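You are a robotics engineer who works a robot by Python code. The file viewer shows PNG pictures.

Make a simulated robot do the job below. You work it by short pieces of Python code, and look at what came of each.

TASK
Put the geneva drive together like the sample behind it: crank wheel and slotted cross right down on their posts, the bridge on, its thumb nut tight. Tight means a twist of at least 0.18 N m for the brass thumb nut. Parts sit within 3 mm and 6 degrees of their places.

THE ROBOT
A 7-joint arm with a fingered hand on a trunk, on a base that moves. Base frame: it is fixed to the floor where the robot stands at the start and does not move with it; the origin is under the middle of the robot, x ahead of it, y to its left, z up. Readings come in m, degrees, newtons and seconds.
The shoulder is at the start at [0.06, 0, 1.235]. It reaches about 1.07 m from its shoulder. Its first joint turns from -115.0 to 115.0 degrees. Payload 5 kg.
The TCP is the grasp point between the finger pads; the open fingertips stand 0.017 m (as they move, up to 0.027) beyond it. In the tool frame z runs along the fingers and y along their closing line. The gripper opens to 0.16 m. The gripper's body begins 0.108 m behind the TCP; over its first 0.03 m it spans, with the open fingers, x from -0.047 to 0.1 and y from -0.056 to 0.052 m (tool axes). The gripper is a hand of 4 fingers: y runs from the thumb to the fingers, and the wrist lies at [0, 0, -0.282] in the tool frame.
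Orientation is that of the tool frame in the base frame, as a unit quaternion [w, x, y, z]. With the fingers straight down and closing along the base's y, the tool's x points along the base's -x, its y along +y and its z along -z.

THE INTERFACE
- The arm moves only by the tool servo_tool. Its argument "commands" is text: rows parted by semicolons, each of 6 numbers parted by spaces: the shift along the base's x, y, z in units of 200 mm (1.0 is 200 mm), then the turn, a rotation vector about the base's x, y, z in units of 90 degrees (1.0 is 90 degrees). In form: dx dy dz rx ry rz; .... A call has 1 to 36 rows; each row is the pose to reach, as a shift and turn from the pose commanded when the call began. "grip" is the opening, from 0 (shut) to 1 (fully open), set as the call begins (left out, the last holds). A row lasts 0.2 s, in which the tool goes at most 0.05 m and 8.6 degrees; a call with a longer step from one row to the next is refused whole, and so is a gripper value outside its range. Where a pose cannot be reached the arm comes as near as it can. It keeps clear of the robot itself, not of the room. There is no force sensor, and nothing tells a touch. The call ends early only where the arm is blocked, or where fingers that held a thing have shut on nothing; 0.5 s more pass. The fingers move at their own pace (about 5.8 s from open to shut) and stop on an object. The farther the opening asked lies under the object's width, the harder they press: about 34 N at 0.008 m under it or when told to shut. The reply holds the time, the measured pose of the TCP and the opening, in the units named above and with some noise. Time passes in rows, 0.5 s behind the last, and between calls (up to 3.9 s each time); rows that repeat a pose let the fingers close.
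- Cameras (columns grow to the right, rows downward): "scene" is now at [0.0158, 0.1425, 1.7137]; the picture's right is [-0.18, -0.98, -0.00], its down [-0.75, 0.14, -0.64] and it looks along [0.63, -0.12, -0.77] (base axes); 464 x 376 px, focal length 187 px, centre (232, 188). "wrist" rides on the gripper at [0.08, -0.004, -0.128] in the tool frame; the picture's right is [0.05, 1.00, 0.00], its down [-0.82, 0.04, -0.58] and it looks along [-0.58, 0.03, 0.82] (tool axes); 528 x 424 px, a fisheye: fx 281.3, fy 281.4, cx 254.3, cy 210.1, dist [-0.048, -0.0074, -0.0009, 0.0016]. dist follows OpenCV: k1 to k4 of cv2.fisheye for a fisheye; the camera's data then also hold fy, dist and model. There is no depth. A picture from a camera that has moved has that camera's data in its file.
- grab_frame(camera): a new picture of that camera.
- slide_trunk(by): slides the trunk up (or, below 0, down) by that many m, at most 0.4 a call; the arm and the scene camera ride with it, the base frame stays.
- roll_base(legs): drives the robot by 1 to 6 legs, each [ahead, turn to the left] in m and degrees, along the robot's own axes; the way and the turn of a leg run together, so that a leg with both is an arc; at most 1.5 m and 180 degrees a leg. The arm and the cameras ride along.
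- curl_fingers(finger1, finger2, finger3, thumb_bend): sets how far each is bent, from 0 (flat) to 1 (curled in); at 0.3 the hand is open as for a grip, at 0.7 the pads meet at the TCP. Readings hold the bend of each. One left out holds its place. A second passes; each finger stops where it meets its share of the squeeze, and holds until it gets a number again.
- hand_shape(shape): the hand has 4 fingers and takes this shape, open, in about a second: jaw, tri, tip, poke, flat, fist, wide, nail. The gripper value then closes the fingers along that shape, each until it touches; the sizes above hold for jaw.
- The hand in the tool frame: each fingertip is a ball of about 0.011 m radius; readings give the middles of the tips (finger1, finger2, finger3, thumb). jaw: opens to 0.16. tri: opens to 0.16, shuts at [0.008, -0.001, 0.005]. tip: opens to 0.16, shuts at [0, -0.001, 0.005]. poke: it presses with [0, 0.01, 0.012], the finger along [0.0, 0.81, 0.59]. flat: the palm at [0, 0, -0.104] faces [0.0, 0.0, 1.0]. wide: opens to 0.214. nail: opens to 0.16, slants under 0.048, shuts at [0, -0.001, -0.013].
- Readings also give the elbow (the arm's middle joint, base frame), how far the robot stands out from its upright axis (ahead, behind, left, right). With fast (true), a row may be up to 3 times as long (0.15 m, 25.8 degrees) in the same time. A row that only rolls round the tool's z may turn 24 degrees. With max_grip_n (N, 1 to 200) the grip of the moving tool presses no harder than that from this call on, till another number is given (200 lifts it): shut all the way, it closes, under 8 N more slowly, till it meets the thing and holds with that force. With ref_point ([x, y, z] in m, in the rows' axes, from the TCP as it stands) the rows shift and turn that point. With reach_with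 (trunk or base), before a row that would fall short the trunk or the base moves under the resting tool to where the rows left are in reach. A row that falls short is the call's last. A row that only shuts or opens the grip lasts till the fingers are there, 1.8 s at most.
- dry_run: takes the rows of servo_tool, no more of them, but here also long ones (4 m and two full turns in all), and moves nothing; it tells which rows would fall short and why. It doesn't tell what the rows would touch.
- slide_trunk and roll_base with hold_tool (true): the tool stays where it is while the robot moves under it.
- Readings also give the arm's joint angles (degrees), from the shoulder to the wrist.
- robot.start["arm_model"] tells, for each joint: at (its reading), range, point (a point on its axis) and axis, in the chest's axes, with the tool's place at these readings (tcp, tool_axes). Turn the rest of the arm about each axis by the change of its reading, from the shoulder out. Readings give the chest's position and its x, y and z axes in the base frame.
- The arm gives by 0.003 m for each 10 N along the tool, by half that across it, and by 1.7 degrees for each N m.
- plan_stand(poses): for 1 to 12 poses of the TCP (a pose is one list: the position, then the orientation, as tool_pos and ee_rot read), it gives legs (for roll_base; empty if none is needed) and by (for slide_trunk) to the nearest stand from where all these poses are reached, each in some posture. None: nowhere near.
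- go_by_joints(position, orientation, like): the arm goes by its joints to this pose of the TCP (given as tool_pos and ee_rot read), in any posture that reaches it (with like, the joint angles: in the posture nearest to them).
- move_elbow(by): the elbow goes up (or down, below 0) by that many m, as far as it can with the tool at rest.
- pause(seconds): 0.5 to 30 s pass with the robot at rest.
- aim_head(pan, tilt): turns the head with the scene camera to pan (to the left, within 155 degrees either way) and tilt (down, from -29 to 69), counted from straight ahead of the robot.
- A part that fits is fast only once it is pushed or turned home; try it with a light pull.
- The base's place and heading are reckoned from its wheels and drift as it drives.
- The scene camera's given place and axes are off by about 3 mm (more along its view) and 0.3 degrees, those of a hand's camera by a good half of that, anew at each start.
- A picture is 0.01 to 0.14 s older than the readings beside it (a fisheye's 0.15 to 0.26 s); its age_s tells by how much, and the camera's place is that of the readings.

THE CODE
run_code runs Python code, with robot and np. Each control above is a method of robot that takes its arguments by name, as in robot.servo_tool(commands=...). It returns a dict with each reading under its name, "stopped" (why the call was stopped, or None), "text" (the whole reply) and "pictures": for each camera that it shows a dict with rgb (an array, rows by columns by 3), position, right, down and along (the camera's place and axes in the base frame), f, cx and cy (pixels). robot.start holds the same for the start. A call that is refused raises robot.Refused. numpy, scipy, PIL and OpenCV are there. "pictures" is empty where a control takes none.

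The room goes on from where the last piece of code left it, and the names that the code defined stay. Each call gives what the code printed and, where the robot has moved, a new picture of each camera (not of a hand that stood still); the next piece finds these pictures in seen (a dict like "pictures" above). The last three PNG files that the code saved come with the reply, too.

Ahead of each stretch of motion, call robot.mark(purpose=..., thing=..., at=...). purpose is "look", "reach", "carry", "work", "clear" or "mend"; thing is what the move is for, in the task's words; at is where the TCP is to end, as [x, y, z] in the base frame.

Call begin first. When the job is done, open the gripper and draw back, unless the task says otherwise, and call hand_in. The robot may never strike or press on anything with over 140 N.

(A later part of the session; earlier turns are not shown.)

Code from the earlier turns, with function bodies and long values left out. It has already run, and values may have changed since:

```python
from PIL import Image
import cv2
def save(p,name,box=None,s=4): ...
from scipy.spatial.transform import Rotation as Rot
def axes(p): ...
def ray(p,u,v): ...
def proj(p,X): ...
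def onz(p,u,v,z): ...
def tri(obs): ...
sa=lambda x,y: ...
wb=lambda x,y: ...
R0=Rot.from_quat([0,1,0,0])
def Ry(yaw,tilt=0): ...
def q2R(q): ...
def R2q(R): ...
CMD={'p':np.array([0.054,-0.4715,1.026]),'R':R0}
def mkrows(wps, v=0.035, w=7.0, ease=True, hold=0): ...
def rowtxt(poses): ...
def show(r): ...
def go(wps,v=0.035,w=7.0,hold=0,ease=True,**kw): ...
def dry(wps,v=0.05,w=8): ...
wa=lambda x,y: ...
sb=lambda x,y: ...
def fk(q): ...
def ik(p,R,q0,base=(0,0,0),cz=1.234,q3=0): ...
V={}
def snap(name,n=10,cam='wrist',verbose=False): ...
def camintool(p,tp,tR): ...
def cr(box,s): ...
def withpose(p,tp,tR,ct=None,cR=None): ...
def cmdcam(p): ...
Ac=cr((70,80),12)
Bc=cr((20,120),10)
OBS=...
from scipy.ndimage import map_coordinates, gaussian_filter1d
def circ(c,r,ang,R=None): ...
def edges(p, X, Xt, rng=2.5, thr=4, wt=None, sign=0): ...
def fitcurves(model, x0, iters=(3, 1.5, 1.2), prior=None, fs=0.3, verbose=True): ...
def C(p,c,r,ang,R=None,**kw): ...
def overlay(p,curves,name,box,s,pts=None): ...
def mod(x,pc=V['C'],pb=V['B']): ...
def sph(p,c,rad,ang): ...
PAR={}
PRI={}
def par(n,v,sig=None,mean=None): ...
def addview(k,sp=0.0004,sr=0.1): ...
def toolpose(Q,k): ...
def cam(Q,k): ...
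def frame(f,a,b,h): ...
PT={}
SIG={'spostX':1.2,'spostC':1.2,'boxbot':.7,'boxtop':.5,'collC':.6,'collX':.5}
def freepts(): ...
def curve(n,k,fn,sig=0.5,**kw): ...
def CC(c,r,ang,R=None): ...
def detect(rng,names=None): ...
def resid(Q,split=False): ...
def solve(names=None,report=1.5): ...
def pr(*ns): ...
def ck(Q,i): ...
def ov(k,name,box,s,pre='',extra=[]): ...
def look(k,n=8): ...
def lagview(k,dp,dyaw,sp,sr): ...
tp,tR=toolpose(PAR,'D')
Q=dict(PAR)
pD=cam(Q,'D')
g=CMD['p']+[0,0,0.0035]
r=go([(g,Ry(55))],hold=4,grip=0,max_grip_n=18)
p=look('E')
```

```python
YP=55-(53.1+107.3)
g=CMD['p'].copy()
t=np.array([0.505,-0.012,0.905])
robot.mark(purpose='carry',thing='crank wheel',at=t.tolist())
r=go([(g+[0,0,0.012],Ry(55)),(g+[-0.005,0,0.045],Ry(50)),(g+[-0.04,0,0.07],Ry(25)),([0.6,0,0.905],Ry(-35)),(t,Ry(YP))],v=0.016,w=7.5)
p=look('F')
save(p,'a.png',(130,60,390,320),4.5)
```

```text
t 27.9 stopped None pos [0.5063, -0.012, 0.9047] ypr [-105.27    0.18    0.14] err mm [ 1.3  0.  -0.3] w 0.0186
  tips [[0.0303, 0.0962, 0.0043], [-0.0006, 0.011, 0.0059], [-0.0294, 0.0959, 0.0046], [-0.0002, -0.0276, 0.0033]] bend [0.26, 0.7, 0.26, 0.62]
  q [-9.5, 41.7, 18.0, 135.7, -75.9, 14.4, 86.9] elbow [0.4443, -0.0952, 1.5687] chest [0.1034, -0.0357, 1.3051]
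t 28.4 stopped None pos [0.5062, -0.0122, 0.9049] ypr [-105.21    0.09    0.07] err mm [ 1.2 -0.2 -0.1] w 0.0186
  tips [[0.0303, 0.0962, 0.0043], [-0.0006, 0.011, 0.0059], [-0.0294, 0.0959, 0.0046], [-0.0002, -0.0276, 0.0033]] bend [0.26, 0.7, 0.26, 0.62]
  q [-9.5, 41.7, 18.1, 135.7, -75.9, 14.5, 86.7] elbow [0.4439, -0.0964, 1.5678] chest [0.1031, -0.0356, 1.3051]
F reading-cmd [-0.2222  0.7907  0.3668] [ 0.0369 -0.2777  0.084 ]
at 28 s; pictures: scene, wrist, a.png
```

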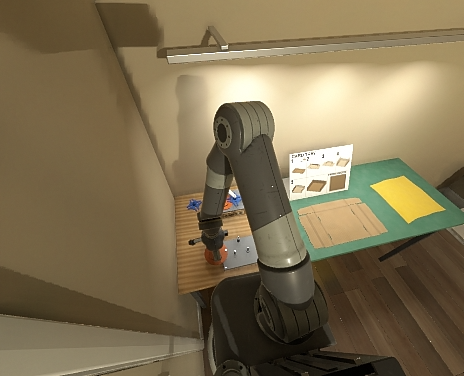

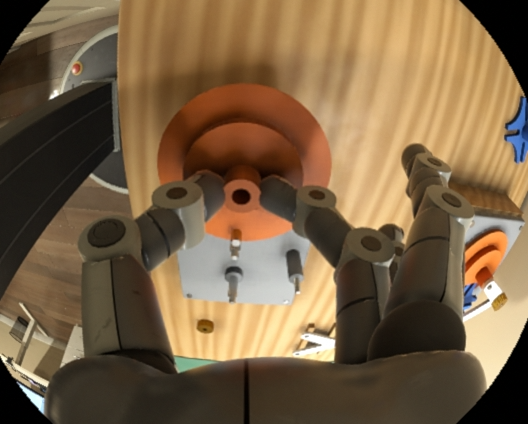

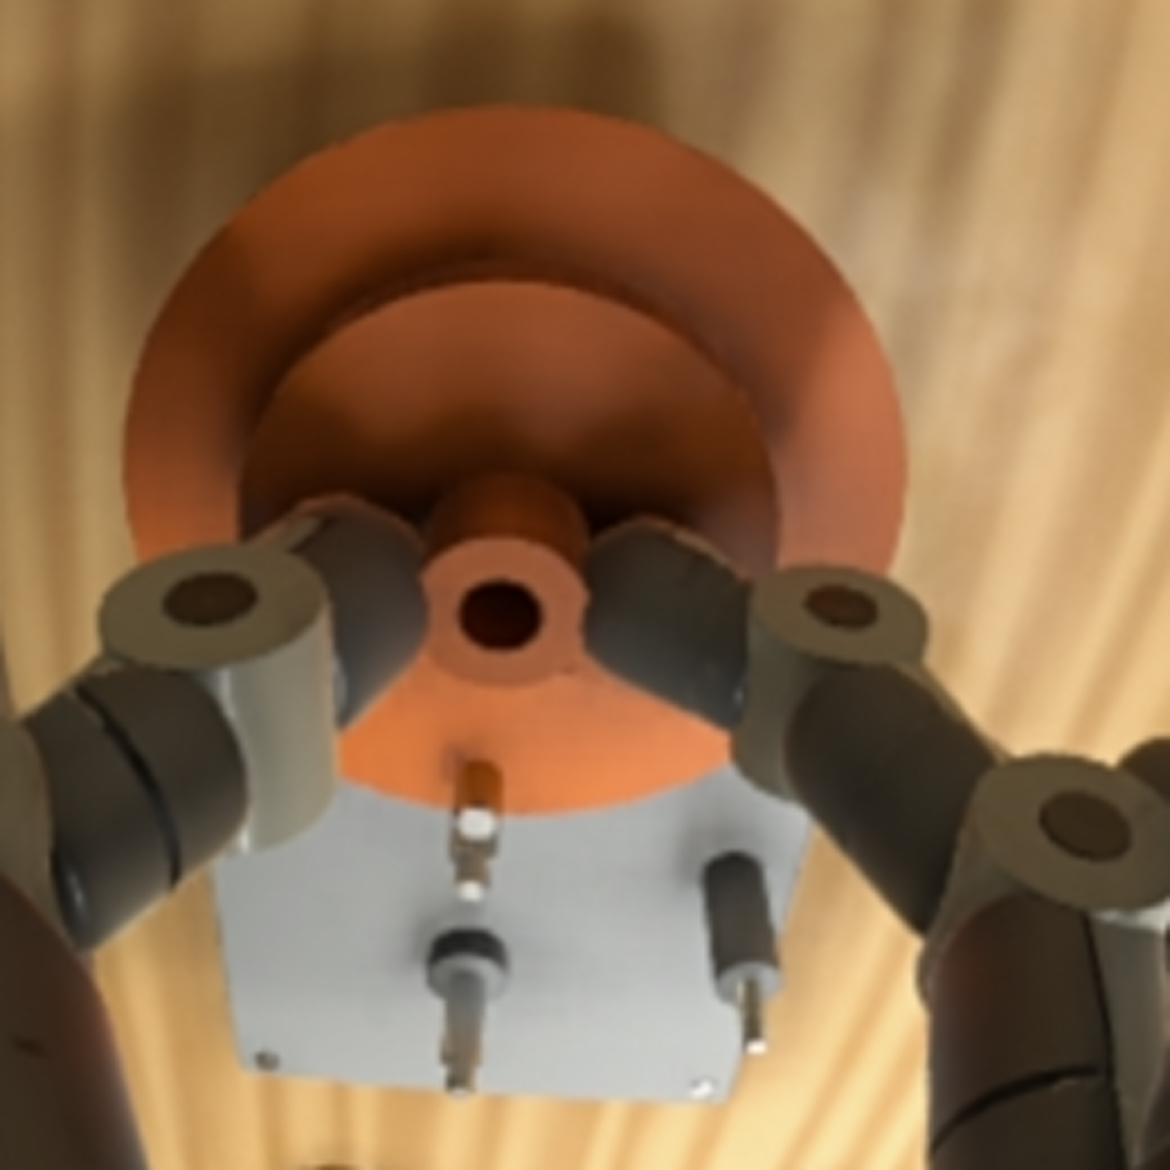

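```python
save(V['F'],'a.png',(175,225,315,345),9)
Q=dict(PAR); pF=cam(Q,'F')
for n in('postC','postX','stud','pillar','collX','scrFR','scrBR','cornFR','cornBR','sFL'): print(n,(proj(pF,PT[n](Q))[0]-[175,225]+.5)*9-.5)
save(V['F'],'b.png',(440,170,528,330),7)
```

```text
postC [556.3336 296.8783]
postX [533.0263 706.2397]
stud [1124.912   614.9762]
pillar [1107.8907  494.3306]
collX [546.728  474.6271]
scrFR [144.3653 648.8472]
scrBR [1016.9977  702.3253]
cornFR [ 93.5541 661.9166]
cornBR [1063.7253  721.3298]
sFL [2684.2247  -11.1167]
at 28 s; pictures: a.png, b.png
```

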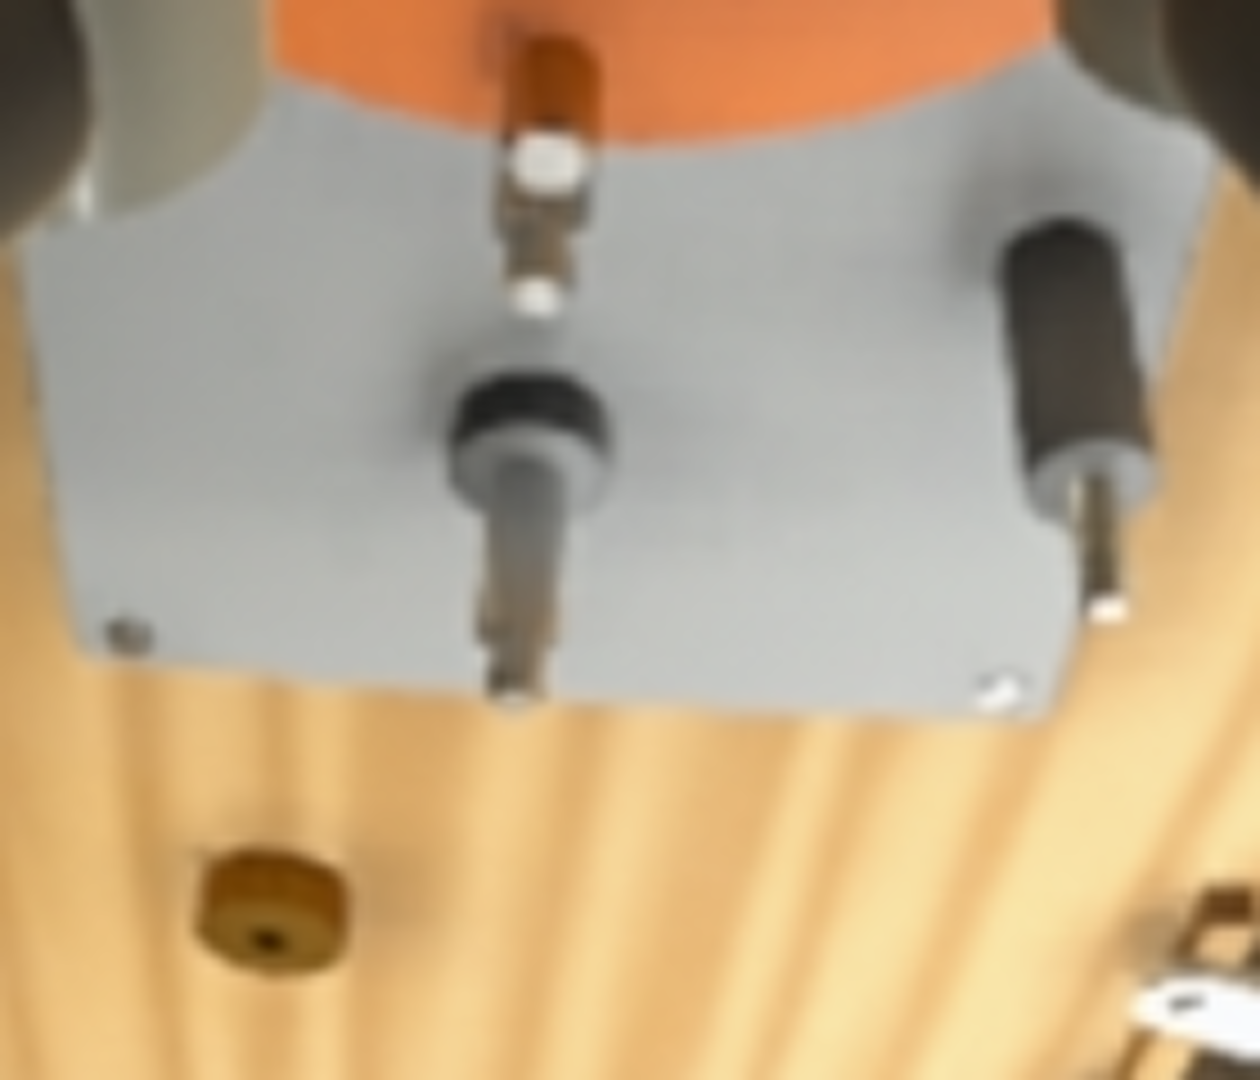

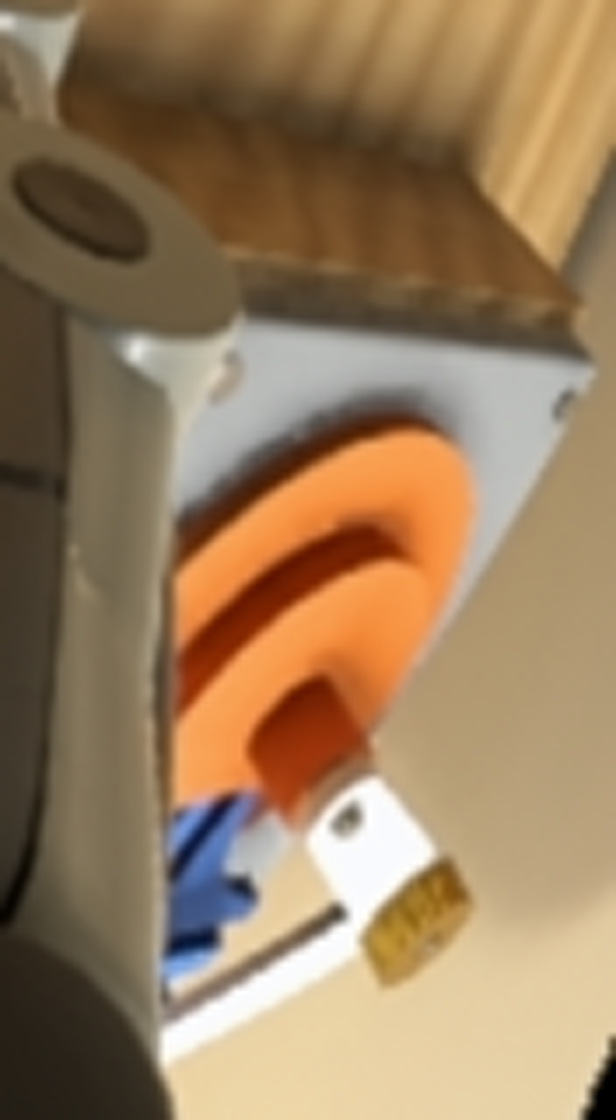

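```python
Fa=cr((175,225),9); Fb=cr((440,170),7)
for n,uv in dict(postC=(536,297),postX=(514,699),stud=(1107,609),pillar=(1091,484),collX=(528,467),scrFR=(128,640),scrBR=(998,693),cornFR=(80,657),cornBR=(1048,720)).items(): OBS[n]['F']=Fa(*uv)
OBS['sBL']['F']=Fb(570,408); OBS['scornBL']['F']=Fb(599,367); OBS['sstud']['F']=Fb(434,947)
OBS['nuthole']={'A':Ac(256,280),'F':Fa(267,940)}
OBS['brC']={'B':Bc(545,229),'F':Fa(1187,1003)}
freepts()
# part in hand: frame z up at disc top; pose in tool frame
def inhand(Q,n,k):
    tp,tR=toolpose(Q,k); h=Q[n]; return tp+tR.apply(h[:3]),tR*R0.inv()*Rot.from_rotvec(h[3:])
def ckh(Q,n,k,i,ang):
    o,R=inhand(Q,n,k); d=Q['ckd']; z,rr=[(0,d[0]),(d[1],d[2]),(d[3],d[4]),(d[3],d[5])][i]
    return CC(o+R.apply([0,0,z]),rr,ang,R)
def addheld(n,k,pinuv):
    curve(n+k+'0',k,lambda Q:ckh(Q,n,k,0,np.r_[np.arange(95,140,5),np.arange(225,265,5),np.arange(-30,-4,5),np.arange(8,42,5)]))
    curve(n+k+'1',k,lambda Q:ckh(Q,n,k,1,np.arange(120,245,8)),wt=[1,0,0],sign=1,thr=2)
    curve(n+k+'2',k,lambda Q:ckh(Q,n,k,2,np.r_[np.arange(135,230,15),np.arange(-45,40,15)]),thr=3)
    curve(n+k+'3',k,lambda Q:ckh(Q,n,k,3,np.arange(0,360,30)))
    def f(Q):
        o,R=inhand(Q,n,k); return o+R.apply([Q['pin'][1],0,Q['pin'][2]])
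    PT[n+k+'pin']=f; OBS[n+k+'pin']={k:pinuv}
par('hF',[0,-0.0065,0.030,0,0,-0.03]); addheld('hF','F',Fa(549,162))
par('hE',[0,-0.0065,0.030,0,0,-0.03]); addheld('hE','E',cr((150,70),5)(433,865))
solve()
for rng in(3,2): detect(rng,['hF','hE']); solve(['hF','hE'])
detect(1.5); solve()
pr('mt','mr','vA','vB','vC','vD','vF','pl','D','ck','ckd','pin','scr','stud','hpost','hstud','hpil','hcX','hcC','hE','hF')
ov('F','a.png',(150,70,350,260),6)
```

```text
cost 53.9 384 {'postC:B': 1.7, 'scornFL:D': 1.8, 'pri vF': 1.6}
cost 80.8 514 {'postC:B': 1.7, 'scornFL:D': 1.8, 'pri vF': 1.6}
cost 73.6 523 {'postC:B': 1.7, 'scornFL:D': 1.8, 'pri vF': 1.6}
cost 62.5 522 {'postC:B': 1.6, 'scornFL:D': 1.8}
mt [3.48 0.84 0.01] +- [0.63 0.64 2.  ]
mr [ 0.82 -1.58 -1.7 ] +- [1.52 1.7  3.31]
vA [-1.19 -0.26 -0.18 -4.81  6.07 -2.08] +- [0.89 0.72 0.47 2.34 2.39 1.68]
vB [-0.57  0.38 -0.22  0.58  1.41  0.95] +- [0.54 0.49 0.46 2.09 2.17 1.59]
vC [ 0.65  0.58 -0.75  1.09  5.94 -1.29] +- [0.43 0.41 0.44 2.38 2.62 1.96]
vD [ 0.05 -0.08  0.3   0.66 -0.34 -0.55] +- [0.38 0.38 0.4  1.58 1.58 1.56]
vF [ 0.06 -0.07 -0.14 -0.9   1.2   0.96] +- [0.39 0.39 0.35 1.62 1.57 1.53]
pl [  468.57  -100.     808.03 -1872.1 ] +- [0.77 0.73 2.33 3.65]
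D [70.23] +- [0.41]
ck [700.9    2.63 803.12] +- [0.69 0.62 2.33]
ckd [57.23 10.05 37.22 28.07 11.06  5.21] +- [0.37 0.27 0.25 0.27 0.09 0.06]
pin [927.61  49.5   11.25] +- [4.99 0.29 0.58]
scr [-59.76 125.55 -58.26  71.73] +- [0.37 0.65 0.36 0.44]
stud [35.18 63.84] +- [0.27 0.37]
hpost [47.5] +- [0.53]
hstud [56.61] +- [0.5]
hpil [38.5] +- [0.56]
hcX [9.74] +- [0.79]
hcC [1.35] +- [1.65]
hE [ -0.72  -6.2   31.05   2.17  -1.48 -53.63] +- [0.71 0.59 2.25 3.63 3.04 5.56]
hF [ -0.8   -6.13  31.21   4.94  -2.12 -63.75] +- [0.71 0.59 2.25 3.6  3.03 5.57]
at 28 s; pictures: a.png
```

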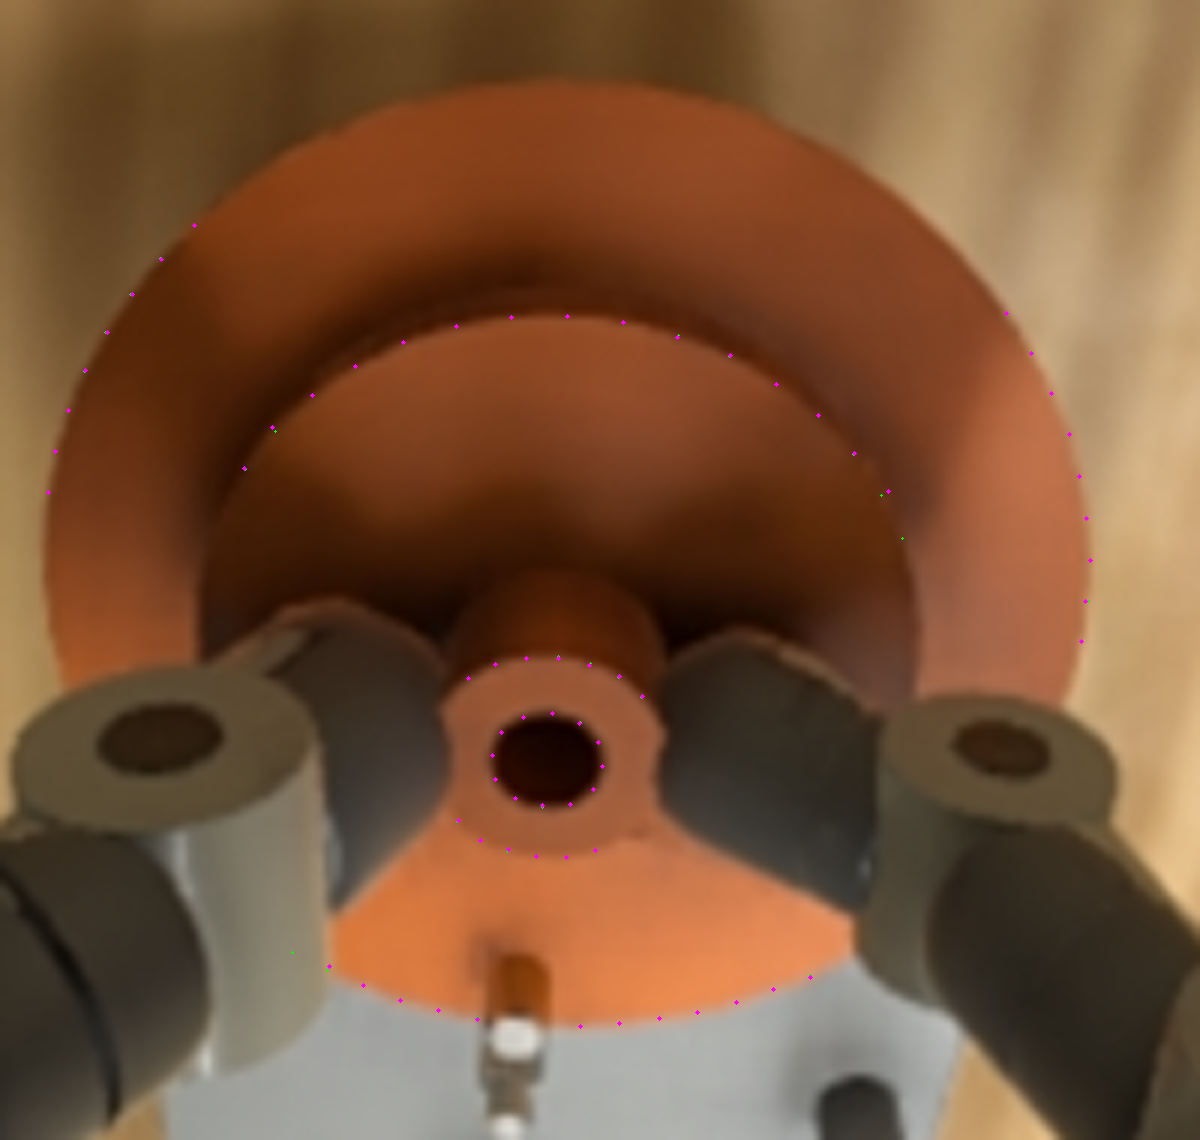

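```python
def toolfor(h,o,ang,k=1.0):
    rv=h[3:].copy(); rv[:2]*=k
    tR=Rot.from_euler('z',ang)*Rot.from_rotvec(rv).inv()*R0
    return np.array(o)-tR.apply(h[:3]),tR
pl=PAR['pl']
tp,tR=toolfor(PAR['hF'],frame(pl,0,0,PAR['hpost'][0]+0.009),pl[3],0.6); print(tp)
robot.mark(purpose='carry',thing='crank wheel',at=tp.tolist())
r=go([(tp*0.8+CMD['p']*0.2+[0,0,0.004],tR),(tp,tR)],v=0.02)
p=look('G')
save(p,'a.png',(110,50,400,300),4)
```

```text
[ 0.4748 -0.1007  0.8957]
t 30.0 stopped None pos [0.4753, -0.1001, 0.8963] ypr [-103.65   -0.11   -0.23] err mm [0.5 0.6 0.6] w 0.0186
  tips [[0.0303, 0.0962, 0.0043], [-0.0006, 0.011, 0.0059], [-0.0294, 0.0959, 0.0046], [-0.0002, -0.0276, 0.0033]] bend [0.26, 0.7, 0.26, 0.62]
  q [-5.8, 41.3, 6.2, 139.3, -93.5, 4.8, 95.4] elbow [0.4391, -0.1215, 1.5712] chest [0.1029, -0.0362, 1.3062]
t 30.5 stopped None pos [0.4756, -0.1004, 0.8962] ypr [-103.65   -0.11   -0.23] err mm [0.8 0.3 0.5] w 0.0186
  tips [[0.0303, 0.0962, 0.0043], [-0.0006, 0.011, 0.0059], [-0.0294, 0.0959, 0.0046], [-0.0002, -0.0276, 0.0033]] bend [0.26, 0.7, 0.26, 0.62]
  q [-5.8, 41.3, 6.2, 139.3, -93.5, 4.9, 95.4] elbow [0.4367, -0.1244, 1.5669] chest [0.1021, -0.0374, 1.3052]
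G reading-cmd [ 1.2222 -0.2209  2.2801] [-0.0818  0.0443 -0.1769]
at 30 s; pictures: scene, wrist, a.png
```

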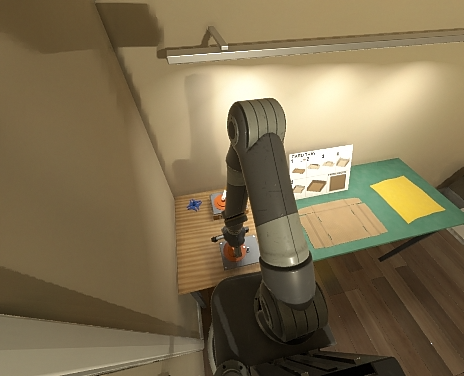

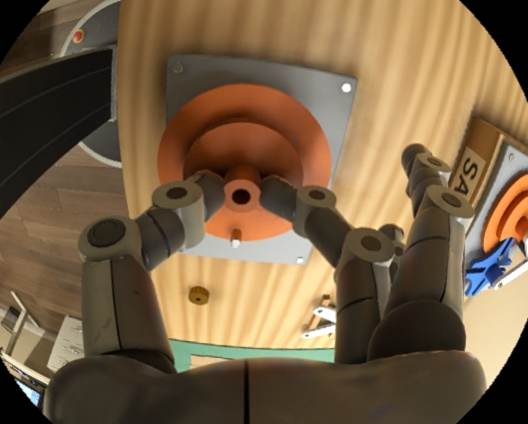

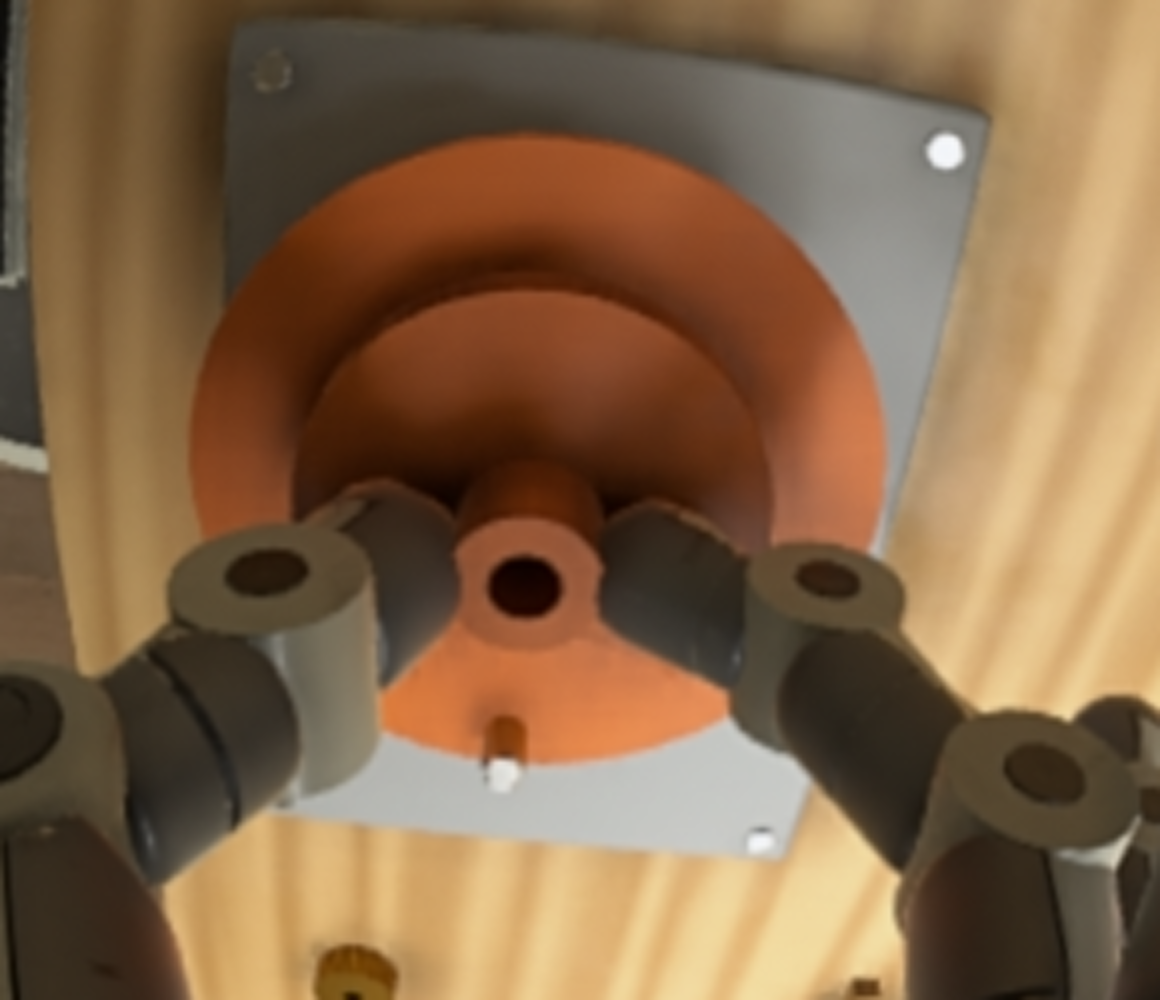

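```python
Ga=cr((110,50),4)
for n,uv in dict(scrFL=(272,72),scrBL=(945,150),scrBR=(760,841),cornFL=(236,18),cornBL=(991,113),cornBR=(781,859)).items(): OBS[n]['G']=Ga(*uv)
OBS['nuthole']['G']=Ga(352,998); SIG['nuthole']=0.5
par('hG',PAR['hF']); addheld('hG','G',Ga(502,773))
detect(2,['hG']); solve()
def montage(items,name,half=9,s=12,cols=5):
    Q=dict(PAR); tiles=[]
    for n,k in items:
        p=cam(Q,k); uv=proj(p,PT[n](Q))[0]; x0,y0=int(round(uv[0]))-half,int(round(uv[1]))-half
        im=np.pad(np.asarray(p['rgb']),((40,40),(40,40),(0,0)))[y0+40:y0+41+2*half,x0+40:x0+41+2*half]
        if im.shape[:2]!=(2*half+1,2*half+1): continue
        im=cv2.resize(im.astype(np.float32),None,fx=s,fy=s,interpolation=cv2.INTER_CUBIC); im=((im-im.min())/(np.ptp(im)+1e-6)*255).astype(np.uint8).copy()
        f=lambda uv:(int(round((uv[0]-x0+.5)*s-.5)),int(round((uv[1]-y0+.5)*s-.5)))
        cv2.drawMarker(im,f(uv),(0,255,0),cv2.MARKER_CROSS,14,1)
        if n in OBS and k in OBS[n]: cv2.circle(im,f(OBS[n][k]),2,(255,0,255),-1)
        cv2.putText(im,'%s %s %d,%d'%(n,k,x0,y0),(2,12),0,0.42,(255,0,0),1); tiles.append(im)
    while len(tiles)%cols: tiles.append(tiles[0]*0)
    Image.fromarray(np.vstack([np.hstack(tiles[i:i+cols]) for i in range(0,len(tiles),cols)])).save(name)
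montage([(n,k) for n in('postC','postX','stud','scrFL','scrBL','scrBR','scrFR','nuthole') for k in OBS[n]],'a.png')
def rel(n,k,dz=0):
    o,R=inhand(PAR,n,k); Rp=Rot.from_euler('z',PAR['pl'][3])
    a=Rp.inv().apply(o+R.apply([0,0,dz])-PAR['pl'][:3]); b=np.degrees((Rp.inv()*R).as_rotvec())
    print(n,k,'in plate frame mm',np.round(a*1000,2),'rot',np.round(b,2)); return a,b
rel('hG','G',-0.005); pr('mt','vG','pl','hG','D','hpost')
print(toolpose(PAR,'G')[0]-CMD['p'],np.degrees((toolpose(PAR,'G')[1]*CMD['R'].inv()).as_rotvec()))
```

```text
cost 78.0 612 {'postC:B': 1.6, 'scrFL:G': 1.8, 'cornFL:G': 1.9, 'scornFL:D': 1.7}
hG G in plate frame mm [-0.68 -0.02 52.28] rot [-0.06 -0.14 -0.34]
mt [3.69 0.46 0.05] +- [0.49 0.56 2.  ]
vG [-0.14  0.23 -0.3   0.14  0.43  0.46] +- [0.35 0.37 0.35 1.54 1.69 1.4 ]
pl [  468.4   -100.55   807.65 -1871.35] +- [0.64 0.59 2.26 3.37]
hG [ -0.89  -6.56  31.66   2.51  -2.88 -67.77] +- [0.67 0.53 2.22 3.6  3.01 5.49]
D [70.4] +- [0.37]
hpost [47.58] +- [0.5]
[0.0005 0.0001 0.0008] [-0.0332  0.0469 -0.0619]
at 30 s; pictures: a.png
```

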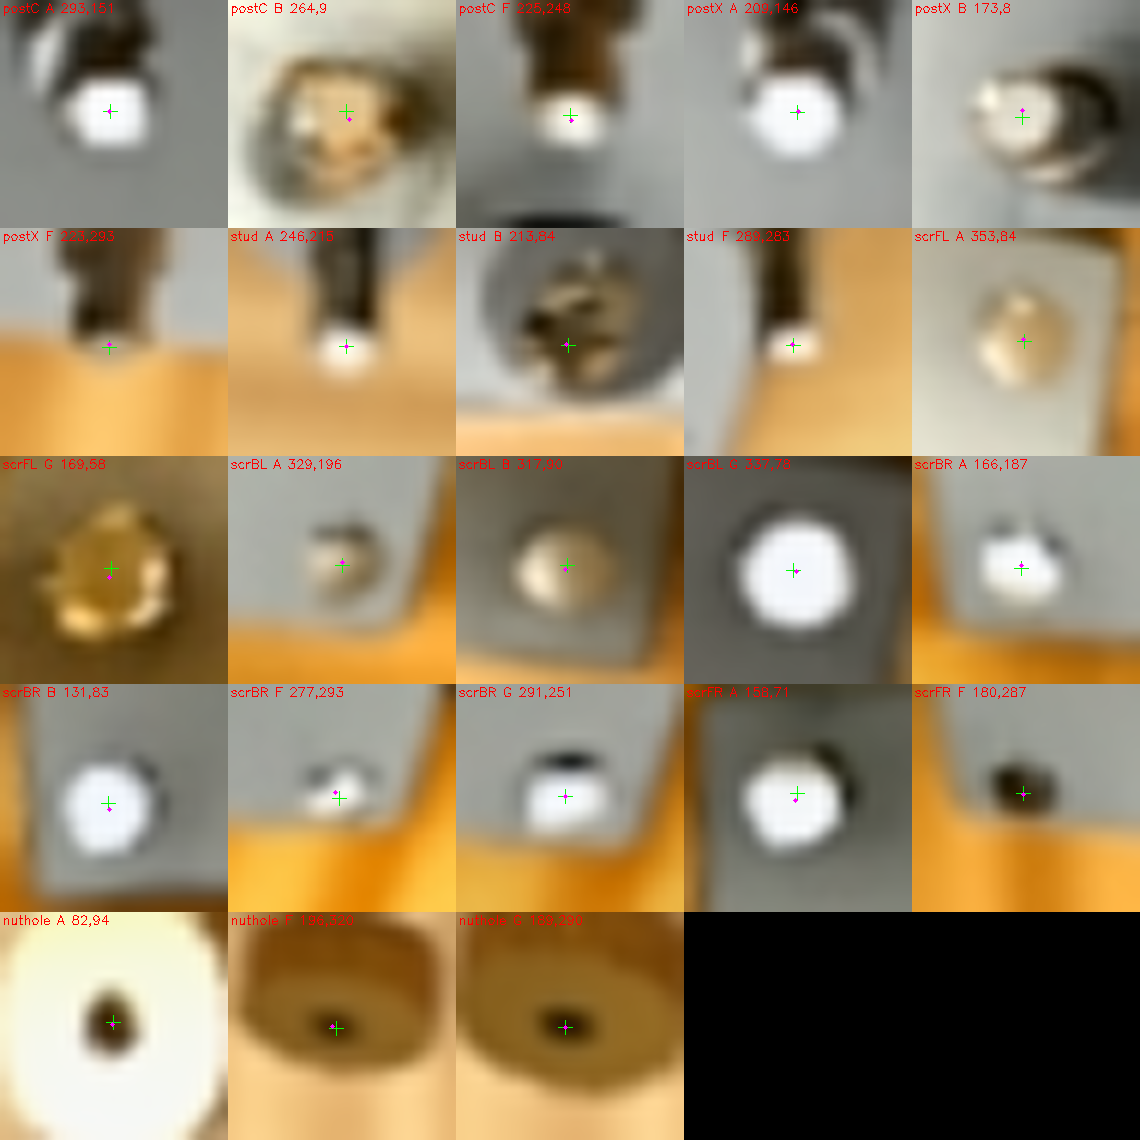

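```python
def Rp(): return Rot.from_euler('z',PAR['pl'][3])
t=CMD['p']+Rp().apply([0.00065,0,0]); tR=CMD['R']
robot.mark(purpose='carry',thing='crank wheel',at=(t-[0,0,0.019]).tolist())
r=go([(t-[0,0,0.003],tR),(t-[0,0,0.019],tR)],v=0.003)
p=look('H')
def track(n,k0,k1,half=6,rng=5,store=True):
    # template match point n from view k0 into k1 by a local horizontal-plane warp
    Q=dict(PAR); p0,p1=cam(Q,k0),cam(Q,k1); X=PT[n](Q)
    if n in OBS and k0 in OBS[n]: X=onz(p0,*OBS[n][k0],X[2])
    uv=proj(p1,X)[0]; g=np.mgrid[-half:half+1,-half:half+1].reshape(2,-1).T.astype(float); g=g[np.hypot(*g.T)<=half+.2]
    uv0=proj(p0,np.array([onz(p1,*(uv+d),X[2]) for d in g]))
    smp=lambda p,a:np.stack([map_coordinates(p['spl'][c],[a[:,1],a[:,0]],order=3,prefilter=False,mode='nearest') for c in range(3)],-1)
    def nrm(a): a=a-a.mean(0); return a/np.linalg.norm(a)
    T=nrm(smp(p0,uv0)); sc=lambda d:(T*nrm(smp(p1,uv+g+d))).sum()
    best=np.zeros(2)
    for st,m in((1,rng),(.3,3),(.1,2)):
        c=[best+st*np.array([i,j]) for i in range(-m,m+1) for j in range(-m,m+1)]; best=max(c,key=sc)
    print('  track',n,np.round(best,1),round(sc(best),2))
    if store and sc(best)>0.7: OBS.setdefault(n,{})[k1]=tuple(uv+best)
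for n in('scrFL','scrBL','scrBR','cornFL','cornBL','cornBR','nuthole'): track(n,'G','H')
par('hH',PAR['hG']); addheld('hH','H',Ga(502,773)); SIG['hHHpin']=2
detect(3,['hH']); solve(['hH','vH']); detect(1.5,['hH']); solve(['hH','vH']); pr('hH','vH'); rel('hH','H',-0.005)
ov('H','a.png',(110,50,400,320),4)
```

```text
t 32.4 stopped None pos [0.4746, -0.0998, 0.8825] ypr [-103.56   -0.18   -0.14] err mm [-0.   1.6  5.8] w 0.0199
  tips [[0.0303, 0.0962, 0.0043], [0.0002, 0.0105, 0.005], [-0.0294, 0.0959, 0.0046], [-0.0002, -0.0276, 0.0033]] bend [0.26, 0.7, 0.26, 0.62]
  q [0.9, 44.7, 12.7, 138.7, -108.3, 10.8, 105.0] elbow [0.444, -0.1559, 1.5553] chest [0.1016, -0.0372, 1.3054]
t 32.9 stopped None pos [0.4746, -0.0998, 0.8825] ypr [-103.65   -0.18   -0.14] err mm [-0.   1.6  5.8] w 0.0199
  tips [[0.0303, 0.0962, 0.0043], [0.0002, 0.0105, 0.005], [-0.0294, 0.0959, 0.0046], [-0.0002, -0.0276, 0.0033]] bend [0.26, 0.7, 0.26, 0.62]
  q [1.0, 44.7, 12.7, 138.7, -108.4, 10.8, 105.0] elbow [0.4381, -0.1587, 1.5532] chest [0.1016, -0.0372, 1.3053]
H reading-cmd [-0.5158  1.9088  6.4637] [-0.2406 -0.084  -0.0431]
  track scrFL [ 2.5 -0.5] 0.5
  track scrBL [-0.4 -0.8] 0.99
  track scrBR [ 0.3 -1.9] 0.97
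  track cornFL [ 2.2 -0.3] 0.99
  track cornBL [-0.6 -0.4] 0.98
  track cornBR [ 0.2 -2. ] 0.99
  track nuthole [ 0.7 -1.7] 0.99
cost 104.1 702 {'postC:B': 1.6, 'scrFL:G': 1.8, 'cornFL:G': 1.9, 'cornFL:H': 1.9, 'scornFL:D': 1.7, 'pri vH': 2.0}
cost 97.9 702 {'postC:B': 1.6, 'scrFL:G': 1.8, 'cornFL:G': 1.9, 'cornFL:H': 1.9, 'scornFL:D': 1.7, 'pri vH': 2.0}
hH [ -0.95  -6.18  30.75  32.02  -8.39 -69.05] +- [ 0.11  0.07  0.17  3.23  2.27 28.56]
vH [-0.54 -0.31  1.86 -1.21  0.64  0.93] +- [0.22 0.22 0.44 1.68 1.66 1.18]
hH H in plate frame mm [-0.   -0.8  38.44] rot [ 1.74 -0.53 -0.31]
at 33 s; pictures: scene, wrist, a.png
```

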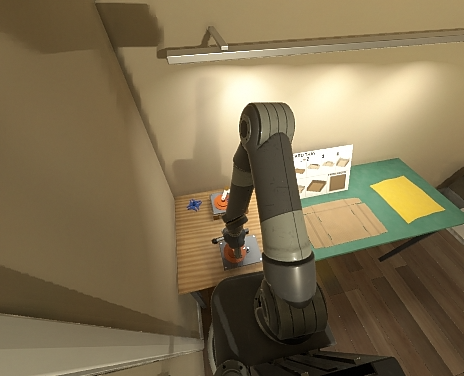

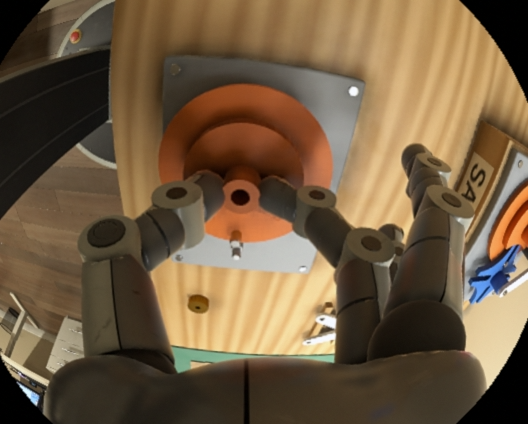

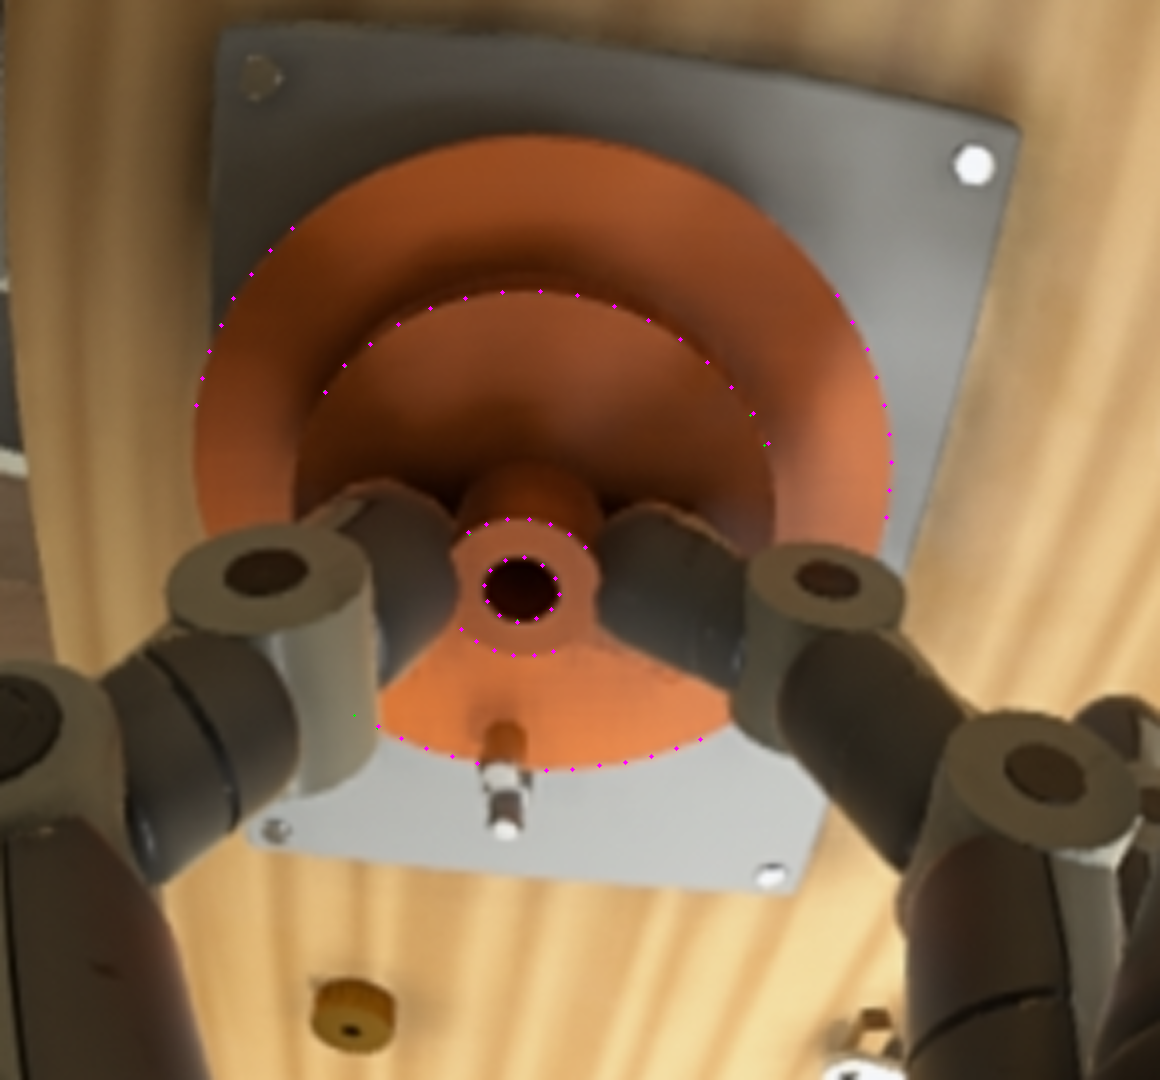

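```python
def loosen(k,sp=0.004,sr=0.25): PRI['v'+k]=(np.zeros(6),np.r_[[sp]*3,[np.radians(sr)]*3])
loosen('H'); solve(); a,b=rel('hH','H',-0.005); rel('hG','G',-0.005)
print(toolpose(PAR,'H')[0]-CMD['p'])
t=CMD['p']+Rp().apply([0,0.0008,0.0062])
robot.mark(purpose='mend',thing='crank wheel',at=t.tolist())
r=go([(t,tR)],v=0.004)
def ckview(k,k0):
    p=look(k); loosen(k)
    for n in('scrFL','scrBL','scrBR','cornFL','cornBL','cornBR','nuthole','postX','scrFR','stud'):
        if k0 in OBS[n]: track(n,k0,k)
    par('h'+k,PAR['h'+k0]); addheld('h'+k,k,Ga(502,773)); SIG['h'+k+k+'pin']=2
    detect(3,['h'+k]); solve(['h'+k,'v'+k],0); detect(1.5,['h'+k]); solve(['h'+k,'v'+k]); pr('h'+k); 
    tp,tR=toolpose(PAR,k); print('true-cmd (plate axes)',Rp().inv().apply(tp-CMD['p'])*1000)
    return rel('h'+k,k,-0.005)
OBS['postX']['H']=Ga(506,829); OBS['scrFR']['H']=Ga(276,833); OBS['scrFL']['H']=Ga(260,78)
a,b=ckview('I','H')
```

```text
cost 87.4 702 {'postC:B': 1.6, 'scrFL:G': 1.9, 'cornFL:G': 1.8, 'scornFL:D': 1.7}
hH H in plate frame mm [ 0.05 -1.1  39.44] rot [ 1.74 -0.36 -0.22]
hG G in plate frame mm [-0.67 -0.01 52.32] rot [-0.05 -0.14 -0.32]
[-0.0011  0.0006  0.006 ]
t 33.5 stopped None pos [0.4739, -0.1015, 0.8833] ypr [-103.65   -0.11   -0.23] err mm [-1.5  0.1  0.4] w 0.019
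  tips [[0.0303, 0.0962, 0.0043], [-0.0001, 0.0108, 0.0048], [-0.0294, 0.0959, 0.0046], [-0.0002, -0.0276, 0.0033]] bend [0.26, 0.7, 0.26, 0.62]
  q [0.5, 44.3, 12.1, 138.8, -107.1, 10.2, 104.2] elbow [0.4395, -0.1557, 1.5566] chest [0.1021, -0.0373, 1.305]
t 34.0 stopped None pos [0.474, -0.1015, 0.8833] ypr [-103.81   -0.2    -0.3 ] err mm [-1.4  0.1  0.4] w 0.019
  tips [[0.0303, 0.0962, 0.0043], [-0.0001, 0.0108, 0.0048], [-0.0294, 0.0959, 0.0046], [-0.0002, -0.0276, 0.0033]] bend [0.26, 0.7, 0.26, 0.62]
  q [0.5, 44.3, 12.1, 138.8, -107.1, 10.2, 104.2] elbow [0.444, -0.152, 1.5591] chest [0.1021, -0.0374, 1.3052]
I reading-cmd [-1.7709 -0.5572  0.7881] [-0.2156  0.1332 -0.1932]
  track scrFL [1.4 0.5] 0.59
  track scrBL [1.7 0.1] 0.99
  track scrBR [ 0.8 -0.1] 0.98
  track cornFL [1.9 0.2] 0.97
  track cornBL [1.5 0.1] 0.99
  track cornBR [ 0.9 -0.1] 0.99
  track nuthole [0.7 0. ] 0.99
  track postX [ 1.5 -0.6] 0.99
  track scrFR [1.5 0. ] 0.92
cost 111.1 800 {'postX:H': 2.0, 'postC:B': 1.6, 'scrFL:G': 1.9, 'scrFL:H': 3.2, 'cornFL:G': 1.8, 'scornFL:D': 1.7}
hI [ -0.68  -6.52  31.33  12.62   1.08 -65.52] +- [ 0.11  0.07  0.18  3.31  2.34 28.65]
true-cmd (plate axes) [ 0.589  -2.2264  0.4365]
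hI I in plate frame mm [ 0.64 -1.73 39.45] rot [ 0.61  0.05 -0.22]
at 34 s; pictures: scene, wrist
```

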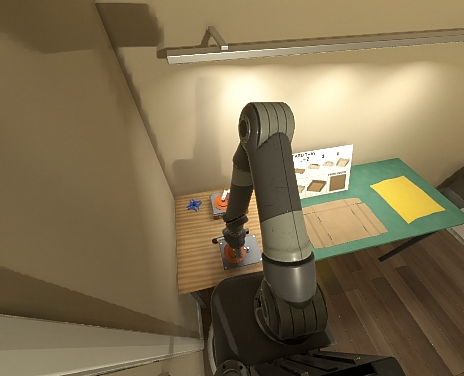

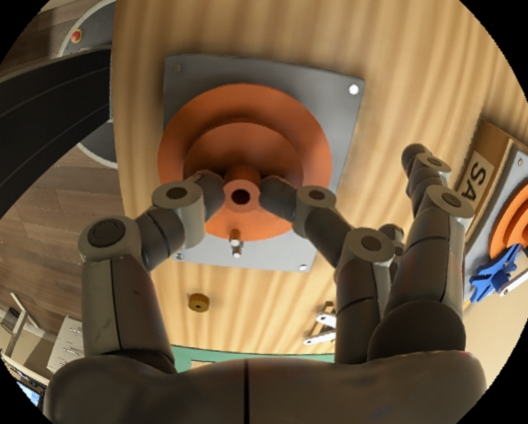

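```python
del OBS['scrFL']['H']; SIG['scrFL']=0.6
t=CMD['p']+Rp().apply([-a[0],-a[1],0])
robot.mark(purpose='mend',thing='crank wheel',at=t.tolist())
r=go([(t,tR)],v=0.004)
a,b=ckview('J','I')
```

```text
t 34.6 stopped None pos [0.4767, -0.1018, 0.8836] ypr [-103.81   -0.36   -0.28] err mm [-0.5 -0.3  0.7] w 0.019
  tips [[0.0303, 0.0962, 0.0043], [-0.0001, 0.0108, 0.0048], [-0.0294, 0.0959, 0.0046], [-0.0002, -0.0276, 0.0033]] bend [0.26, 0.7, 0.26, 0.62]
  q [-0.4, 44.3, 11.3, 138.4, -105.5, 9.5, 103.3] elbow [0.443, -0.1492, 1.556] chest [0.1022, -0.0373, 1.3052]
t 35.1 stopped None pos [0.4766, -0.1017, 0.8837] ypr [-103.81   -0.36   -0.28] err mm [-0.6 -0.2  0.8] w 0.019
  tips [[0.0303, 0.0962, 0.0043], [-0.0001, 0.0108, 0.0048], [-0.0294, 0.0959, 0.0046], [-0.0002, -0.0276, 0.0033]] bend [0.26, 0.7, 0.26, 0.62]
  q [-0.4, 44.3, 11.4, 138.4, -105.5, 9.6, 103.3] elbow [0.443, -0.1492, 1.556] chest [0.1021, -0.0374, 1.3052]
J reading-cmd [0.7748 0.3918 1.5587] [-0.2772  0.082  -0.1389]
  track scrBL [3.  0.3] 0.99
  track scrBR [ 2.3 -0.1] 0.81
  track cornFL [ 1.7 -1.4] 0.93
  track cornBL [2.9 0.1] 0.99
  track cornBR [2.  0.3] 0.98
  track nuthole [1.7 0.5] 0.98
  track postX [2.9 0.5] 0.99
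  track scrFR [1.5 0.4] 0.89
cost 112.1 891 {'postX:H': 2.0, 'postC:B': 1.6, 'cornFL:G': 1.8, 'scornFL:D': 1.7}
hJ [ -0.88  -6.53  31.39  12.64  -5.9  -65.58] +- [ 0.1   0.07  0.17  3.21  2.25 28.62]
true-cmd (plate axes) [ 0.2241 -1.9937 -0.1715]
hJ J in plate frame mm [-0.04  0.31 38.78] rot [ 0.74 -0.48 -0.21]
at 35 s; pictures: scene, wrist
```

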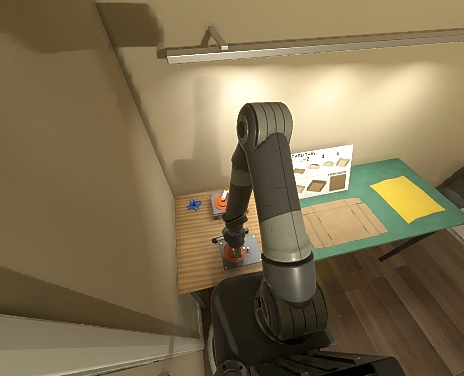

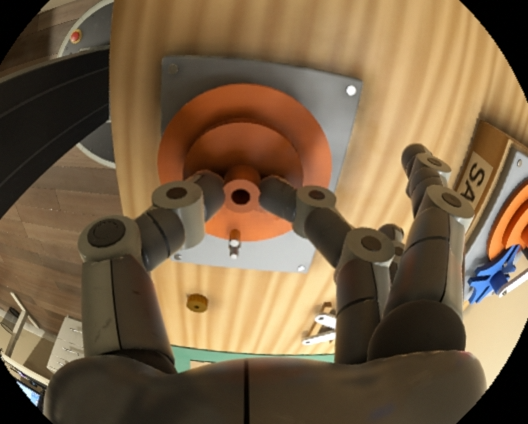

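```python
def adjust(h,dz_ref,shift,rot):
    # turn about the part's reference point by rot (deg, plate axes), then shift (plate axes)
    ref=CMD['p']+CMD['R'].apply(h[:3])+[0,0,dz_ref]
    dR=Rot.from_rotvec(Rp().apply(np.radians(rot)))
    return ref+dR.apply(CMD['p']-ref)+Rp().apply(shift),dR*CMD['R']
t,tR=adjust(PAR['hJ'],-0.005,[0,-0.00015,-0.001],[-0.6,0.3,0.2])
robot.mark(purpose='carry',thing='crank wheel',at=(t-[0,0,0.006]).tolist())
r=go([(t,tR),(t-[0,0,0.006],tR)],v=0.002)
a,b=ckview('K','J')
```

```text
t 36.1 stopped None pos [0.4773, -0.1017, 0.8756] ypr [-103.24    0.48   -0.79] err mm [-0.1  0.  -0.3] w 0.0186
  tips [[0.0298, 0.0936, 0.0051], [0.0002, 0.011, 0.0058], [-0.0308, 0.0955, 0.0055], [-0.0002, -0.0276, 0.0033]] bend [0.27, 0.7, 0.27, 0.62]
  q [-0.7, 45.5, 10.4, 137.5, -106.0, 8.3, 103.4] elbow [0.4463, -0.1483, 1.5481] chest [0.102, -0.0379, 1.3053]
t 36.6 stopped None pos [0.4773, -0.1015, 0.8757] ypr [-103.24    0.48   -0.79] err mm [-0.1  0.2 -0.2] w 0.0186
  tips [[0.0298, 0.0936, 0.0051], [0.0002, 0.011, 0.0058], [-0.0308, 0.0955, 0.0055], [-0.0002, -0.0279, 0.0043]] bend [0.27, 0.7, 0.27, 0.62]
  q [-0.7, 45.5, 10.5, 137.5, -106.1, 8.4, 103.4] elbow [0.4463, -0.1483, 1.5481] chest [0.1019, -0.0375, 1.3053]
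K reading-cmd [-0.2568  1.3501  0.538 ] [ 0.0494 -0.066   0.1684]
  track scrBL [ 2.1 -0.7] 0.99
  track scrBR [ 0.9 -0.5] 0.98
  track cornFL [ 2.8 -1.7] 0.96
  track cornBL [ 1.7 -0.7] 0.98
  track cornBR [ 0.9 -0.6] 0.99
  track nuthole [ 0.2 -0.3] 0.99
  track postX [ 1.7 -0.5] 0.97
  track scrFR [ 0.9 -0.3] 0.91
cost 127.0 983 {'postX:H': 2.0, 'postC:B': 1.6, 'scrFR:K': 1.6, 'cornFL:G': 1.8, 'cornFL:K': 1.6, 'scornFL:D': 1.7}
hK [ -1.64  -6.84  31.79   4.89 -32.25 -62.09] +- [ 0.11  0.07  0.18  3.33  2.31 28.59]
true-cmd (plate axes) [ 0.4705 -1.9458  0.2845]
hK K in plate frame mm [ 0.95 -0.05 31.82] rot [-0.2  -1.37  0.56]
at 37 s; pictures: scene, wrist
```

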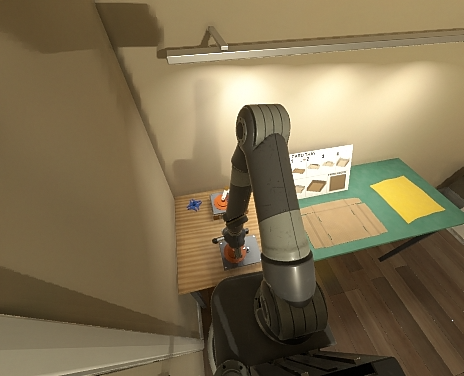

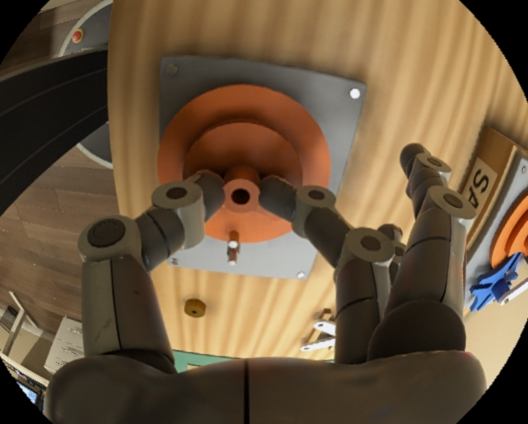

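```python
t,tR=adjust(PAR['hK'],-0.005,[0.0007,0,0],[0.1,-0.2,-0.3])
robot.mark(purpose='carry',thing='crank wheel',at=(t-[0,0,0.030]).tolist())
r=go([(t-[0,0,0.002],tR),(t-[0,0,0.030],tR)],v=0.004)
a,b=ckview('L','K')
ov('L','a.png',(110,50,400,320),4)
```

```text
t 38.6 stopped None pos [0.4759, -0.1011, 0.8477] ypr [-103.65    0.39   -0.86] err mm [-1.3  1.2  1.8] w 0.0185
  tips [[0.0298, 0.0936, 0.0051], [-0.0004, 0.0101, 0.0049], [-0.0308, 0.0955, 0.0055], [-0.0002, -0.0279, 0.0043]] bend [0.27, 0.7, 0.27, 0.62]
  q [5.6, 51.8, 16.0, 135.4, -116.6, 15.3, 108.0] elbow [0.4612, -0.1922, 1.5166] chest [0.1017, -0.0376, 1.3054]
t 39.1 stopped None pos [0.476, -0.1011, 0.8477] ypr [-103.65    0.23   -0.84] err mm [-1.2  1.2  1.8] w 0.0185
  tips [[0.0298, 0.0936, 0.0051], [-0.0004, 0.0101, 0.0049], [-0.0308, 0.0955, 0.0055], [-0.0002, -0.0279, 0.0043]] bend [0.27, 0.7, 0.27, 0.62]
  q [5.4, 51.7, 15.9, 135.4, -116.4, 15.2, 107.8] elbow [0.4635, -0.1869, 1.5168] chest [0.1017, -0.0375, 1.3053]
L reading-cmd [ 0.0979 -0.8482  1.5675] [ 0.1365  0.1605 -0.0127]
  track scrBL [2.  0.3] 0.98
  track scrBR [ 1.3 -0.4] 0.83
  track cornFL [ 3.1 -0.7] 0.96
  track cornBL [2.  0.4] 0.98
  track cornBR [ 1.  -0.5] 0.97
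  track nuthole [ 1.4 -0.1] 0.99
  track postX [ 2.8 -0.9] 0.89
  track scrFR [ 2.4 -0.2] 0.95
cost 152.6 1071 {'postX:H': 2.0, 'postC:B': 1.6, 'cornBR:L': 1.7, 'scrFR:K': 1.6, 'scrFR:L': 3.3, 'cornFL:G': 1.8, 'cornFL:K': 1.6, 'cornFL:L': 1.7, 'scornFL:D': 1.7}
hL [ -0.92  -6.77  31.25  17.69  -4.88 -59.55] +- [ 0.11  0.07  0.18  3.47  2.38 28.62]
true-cmd (plate axes) [ 0.6013 -1.7857  1.7368]
hL L in plate frame mm [0.84 0.09 3.83] rot [0.42 0.12 0.23]
at 39 s; pictures: scene, wrist, a.png
```

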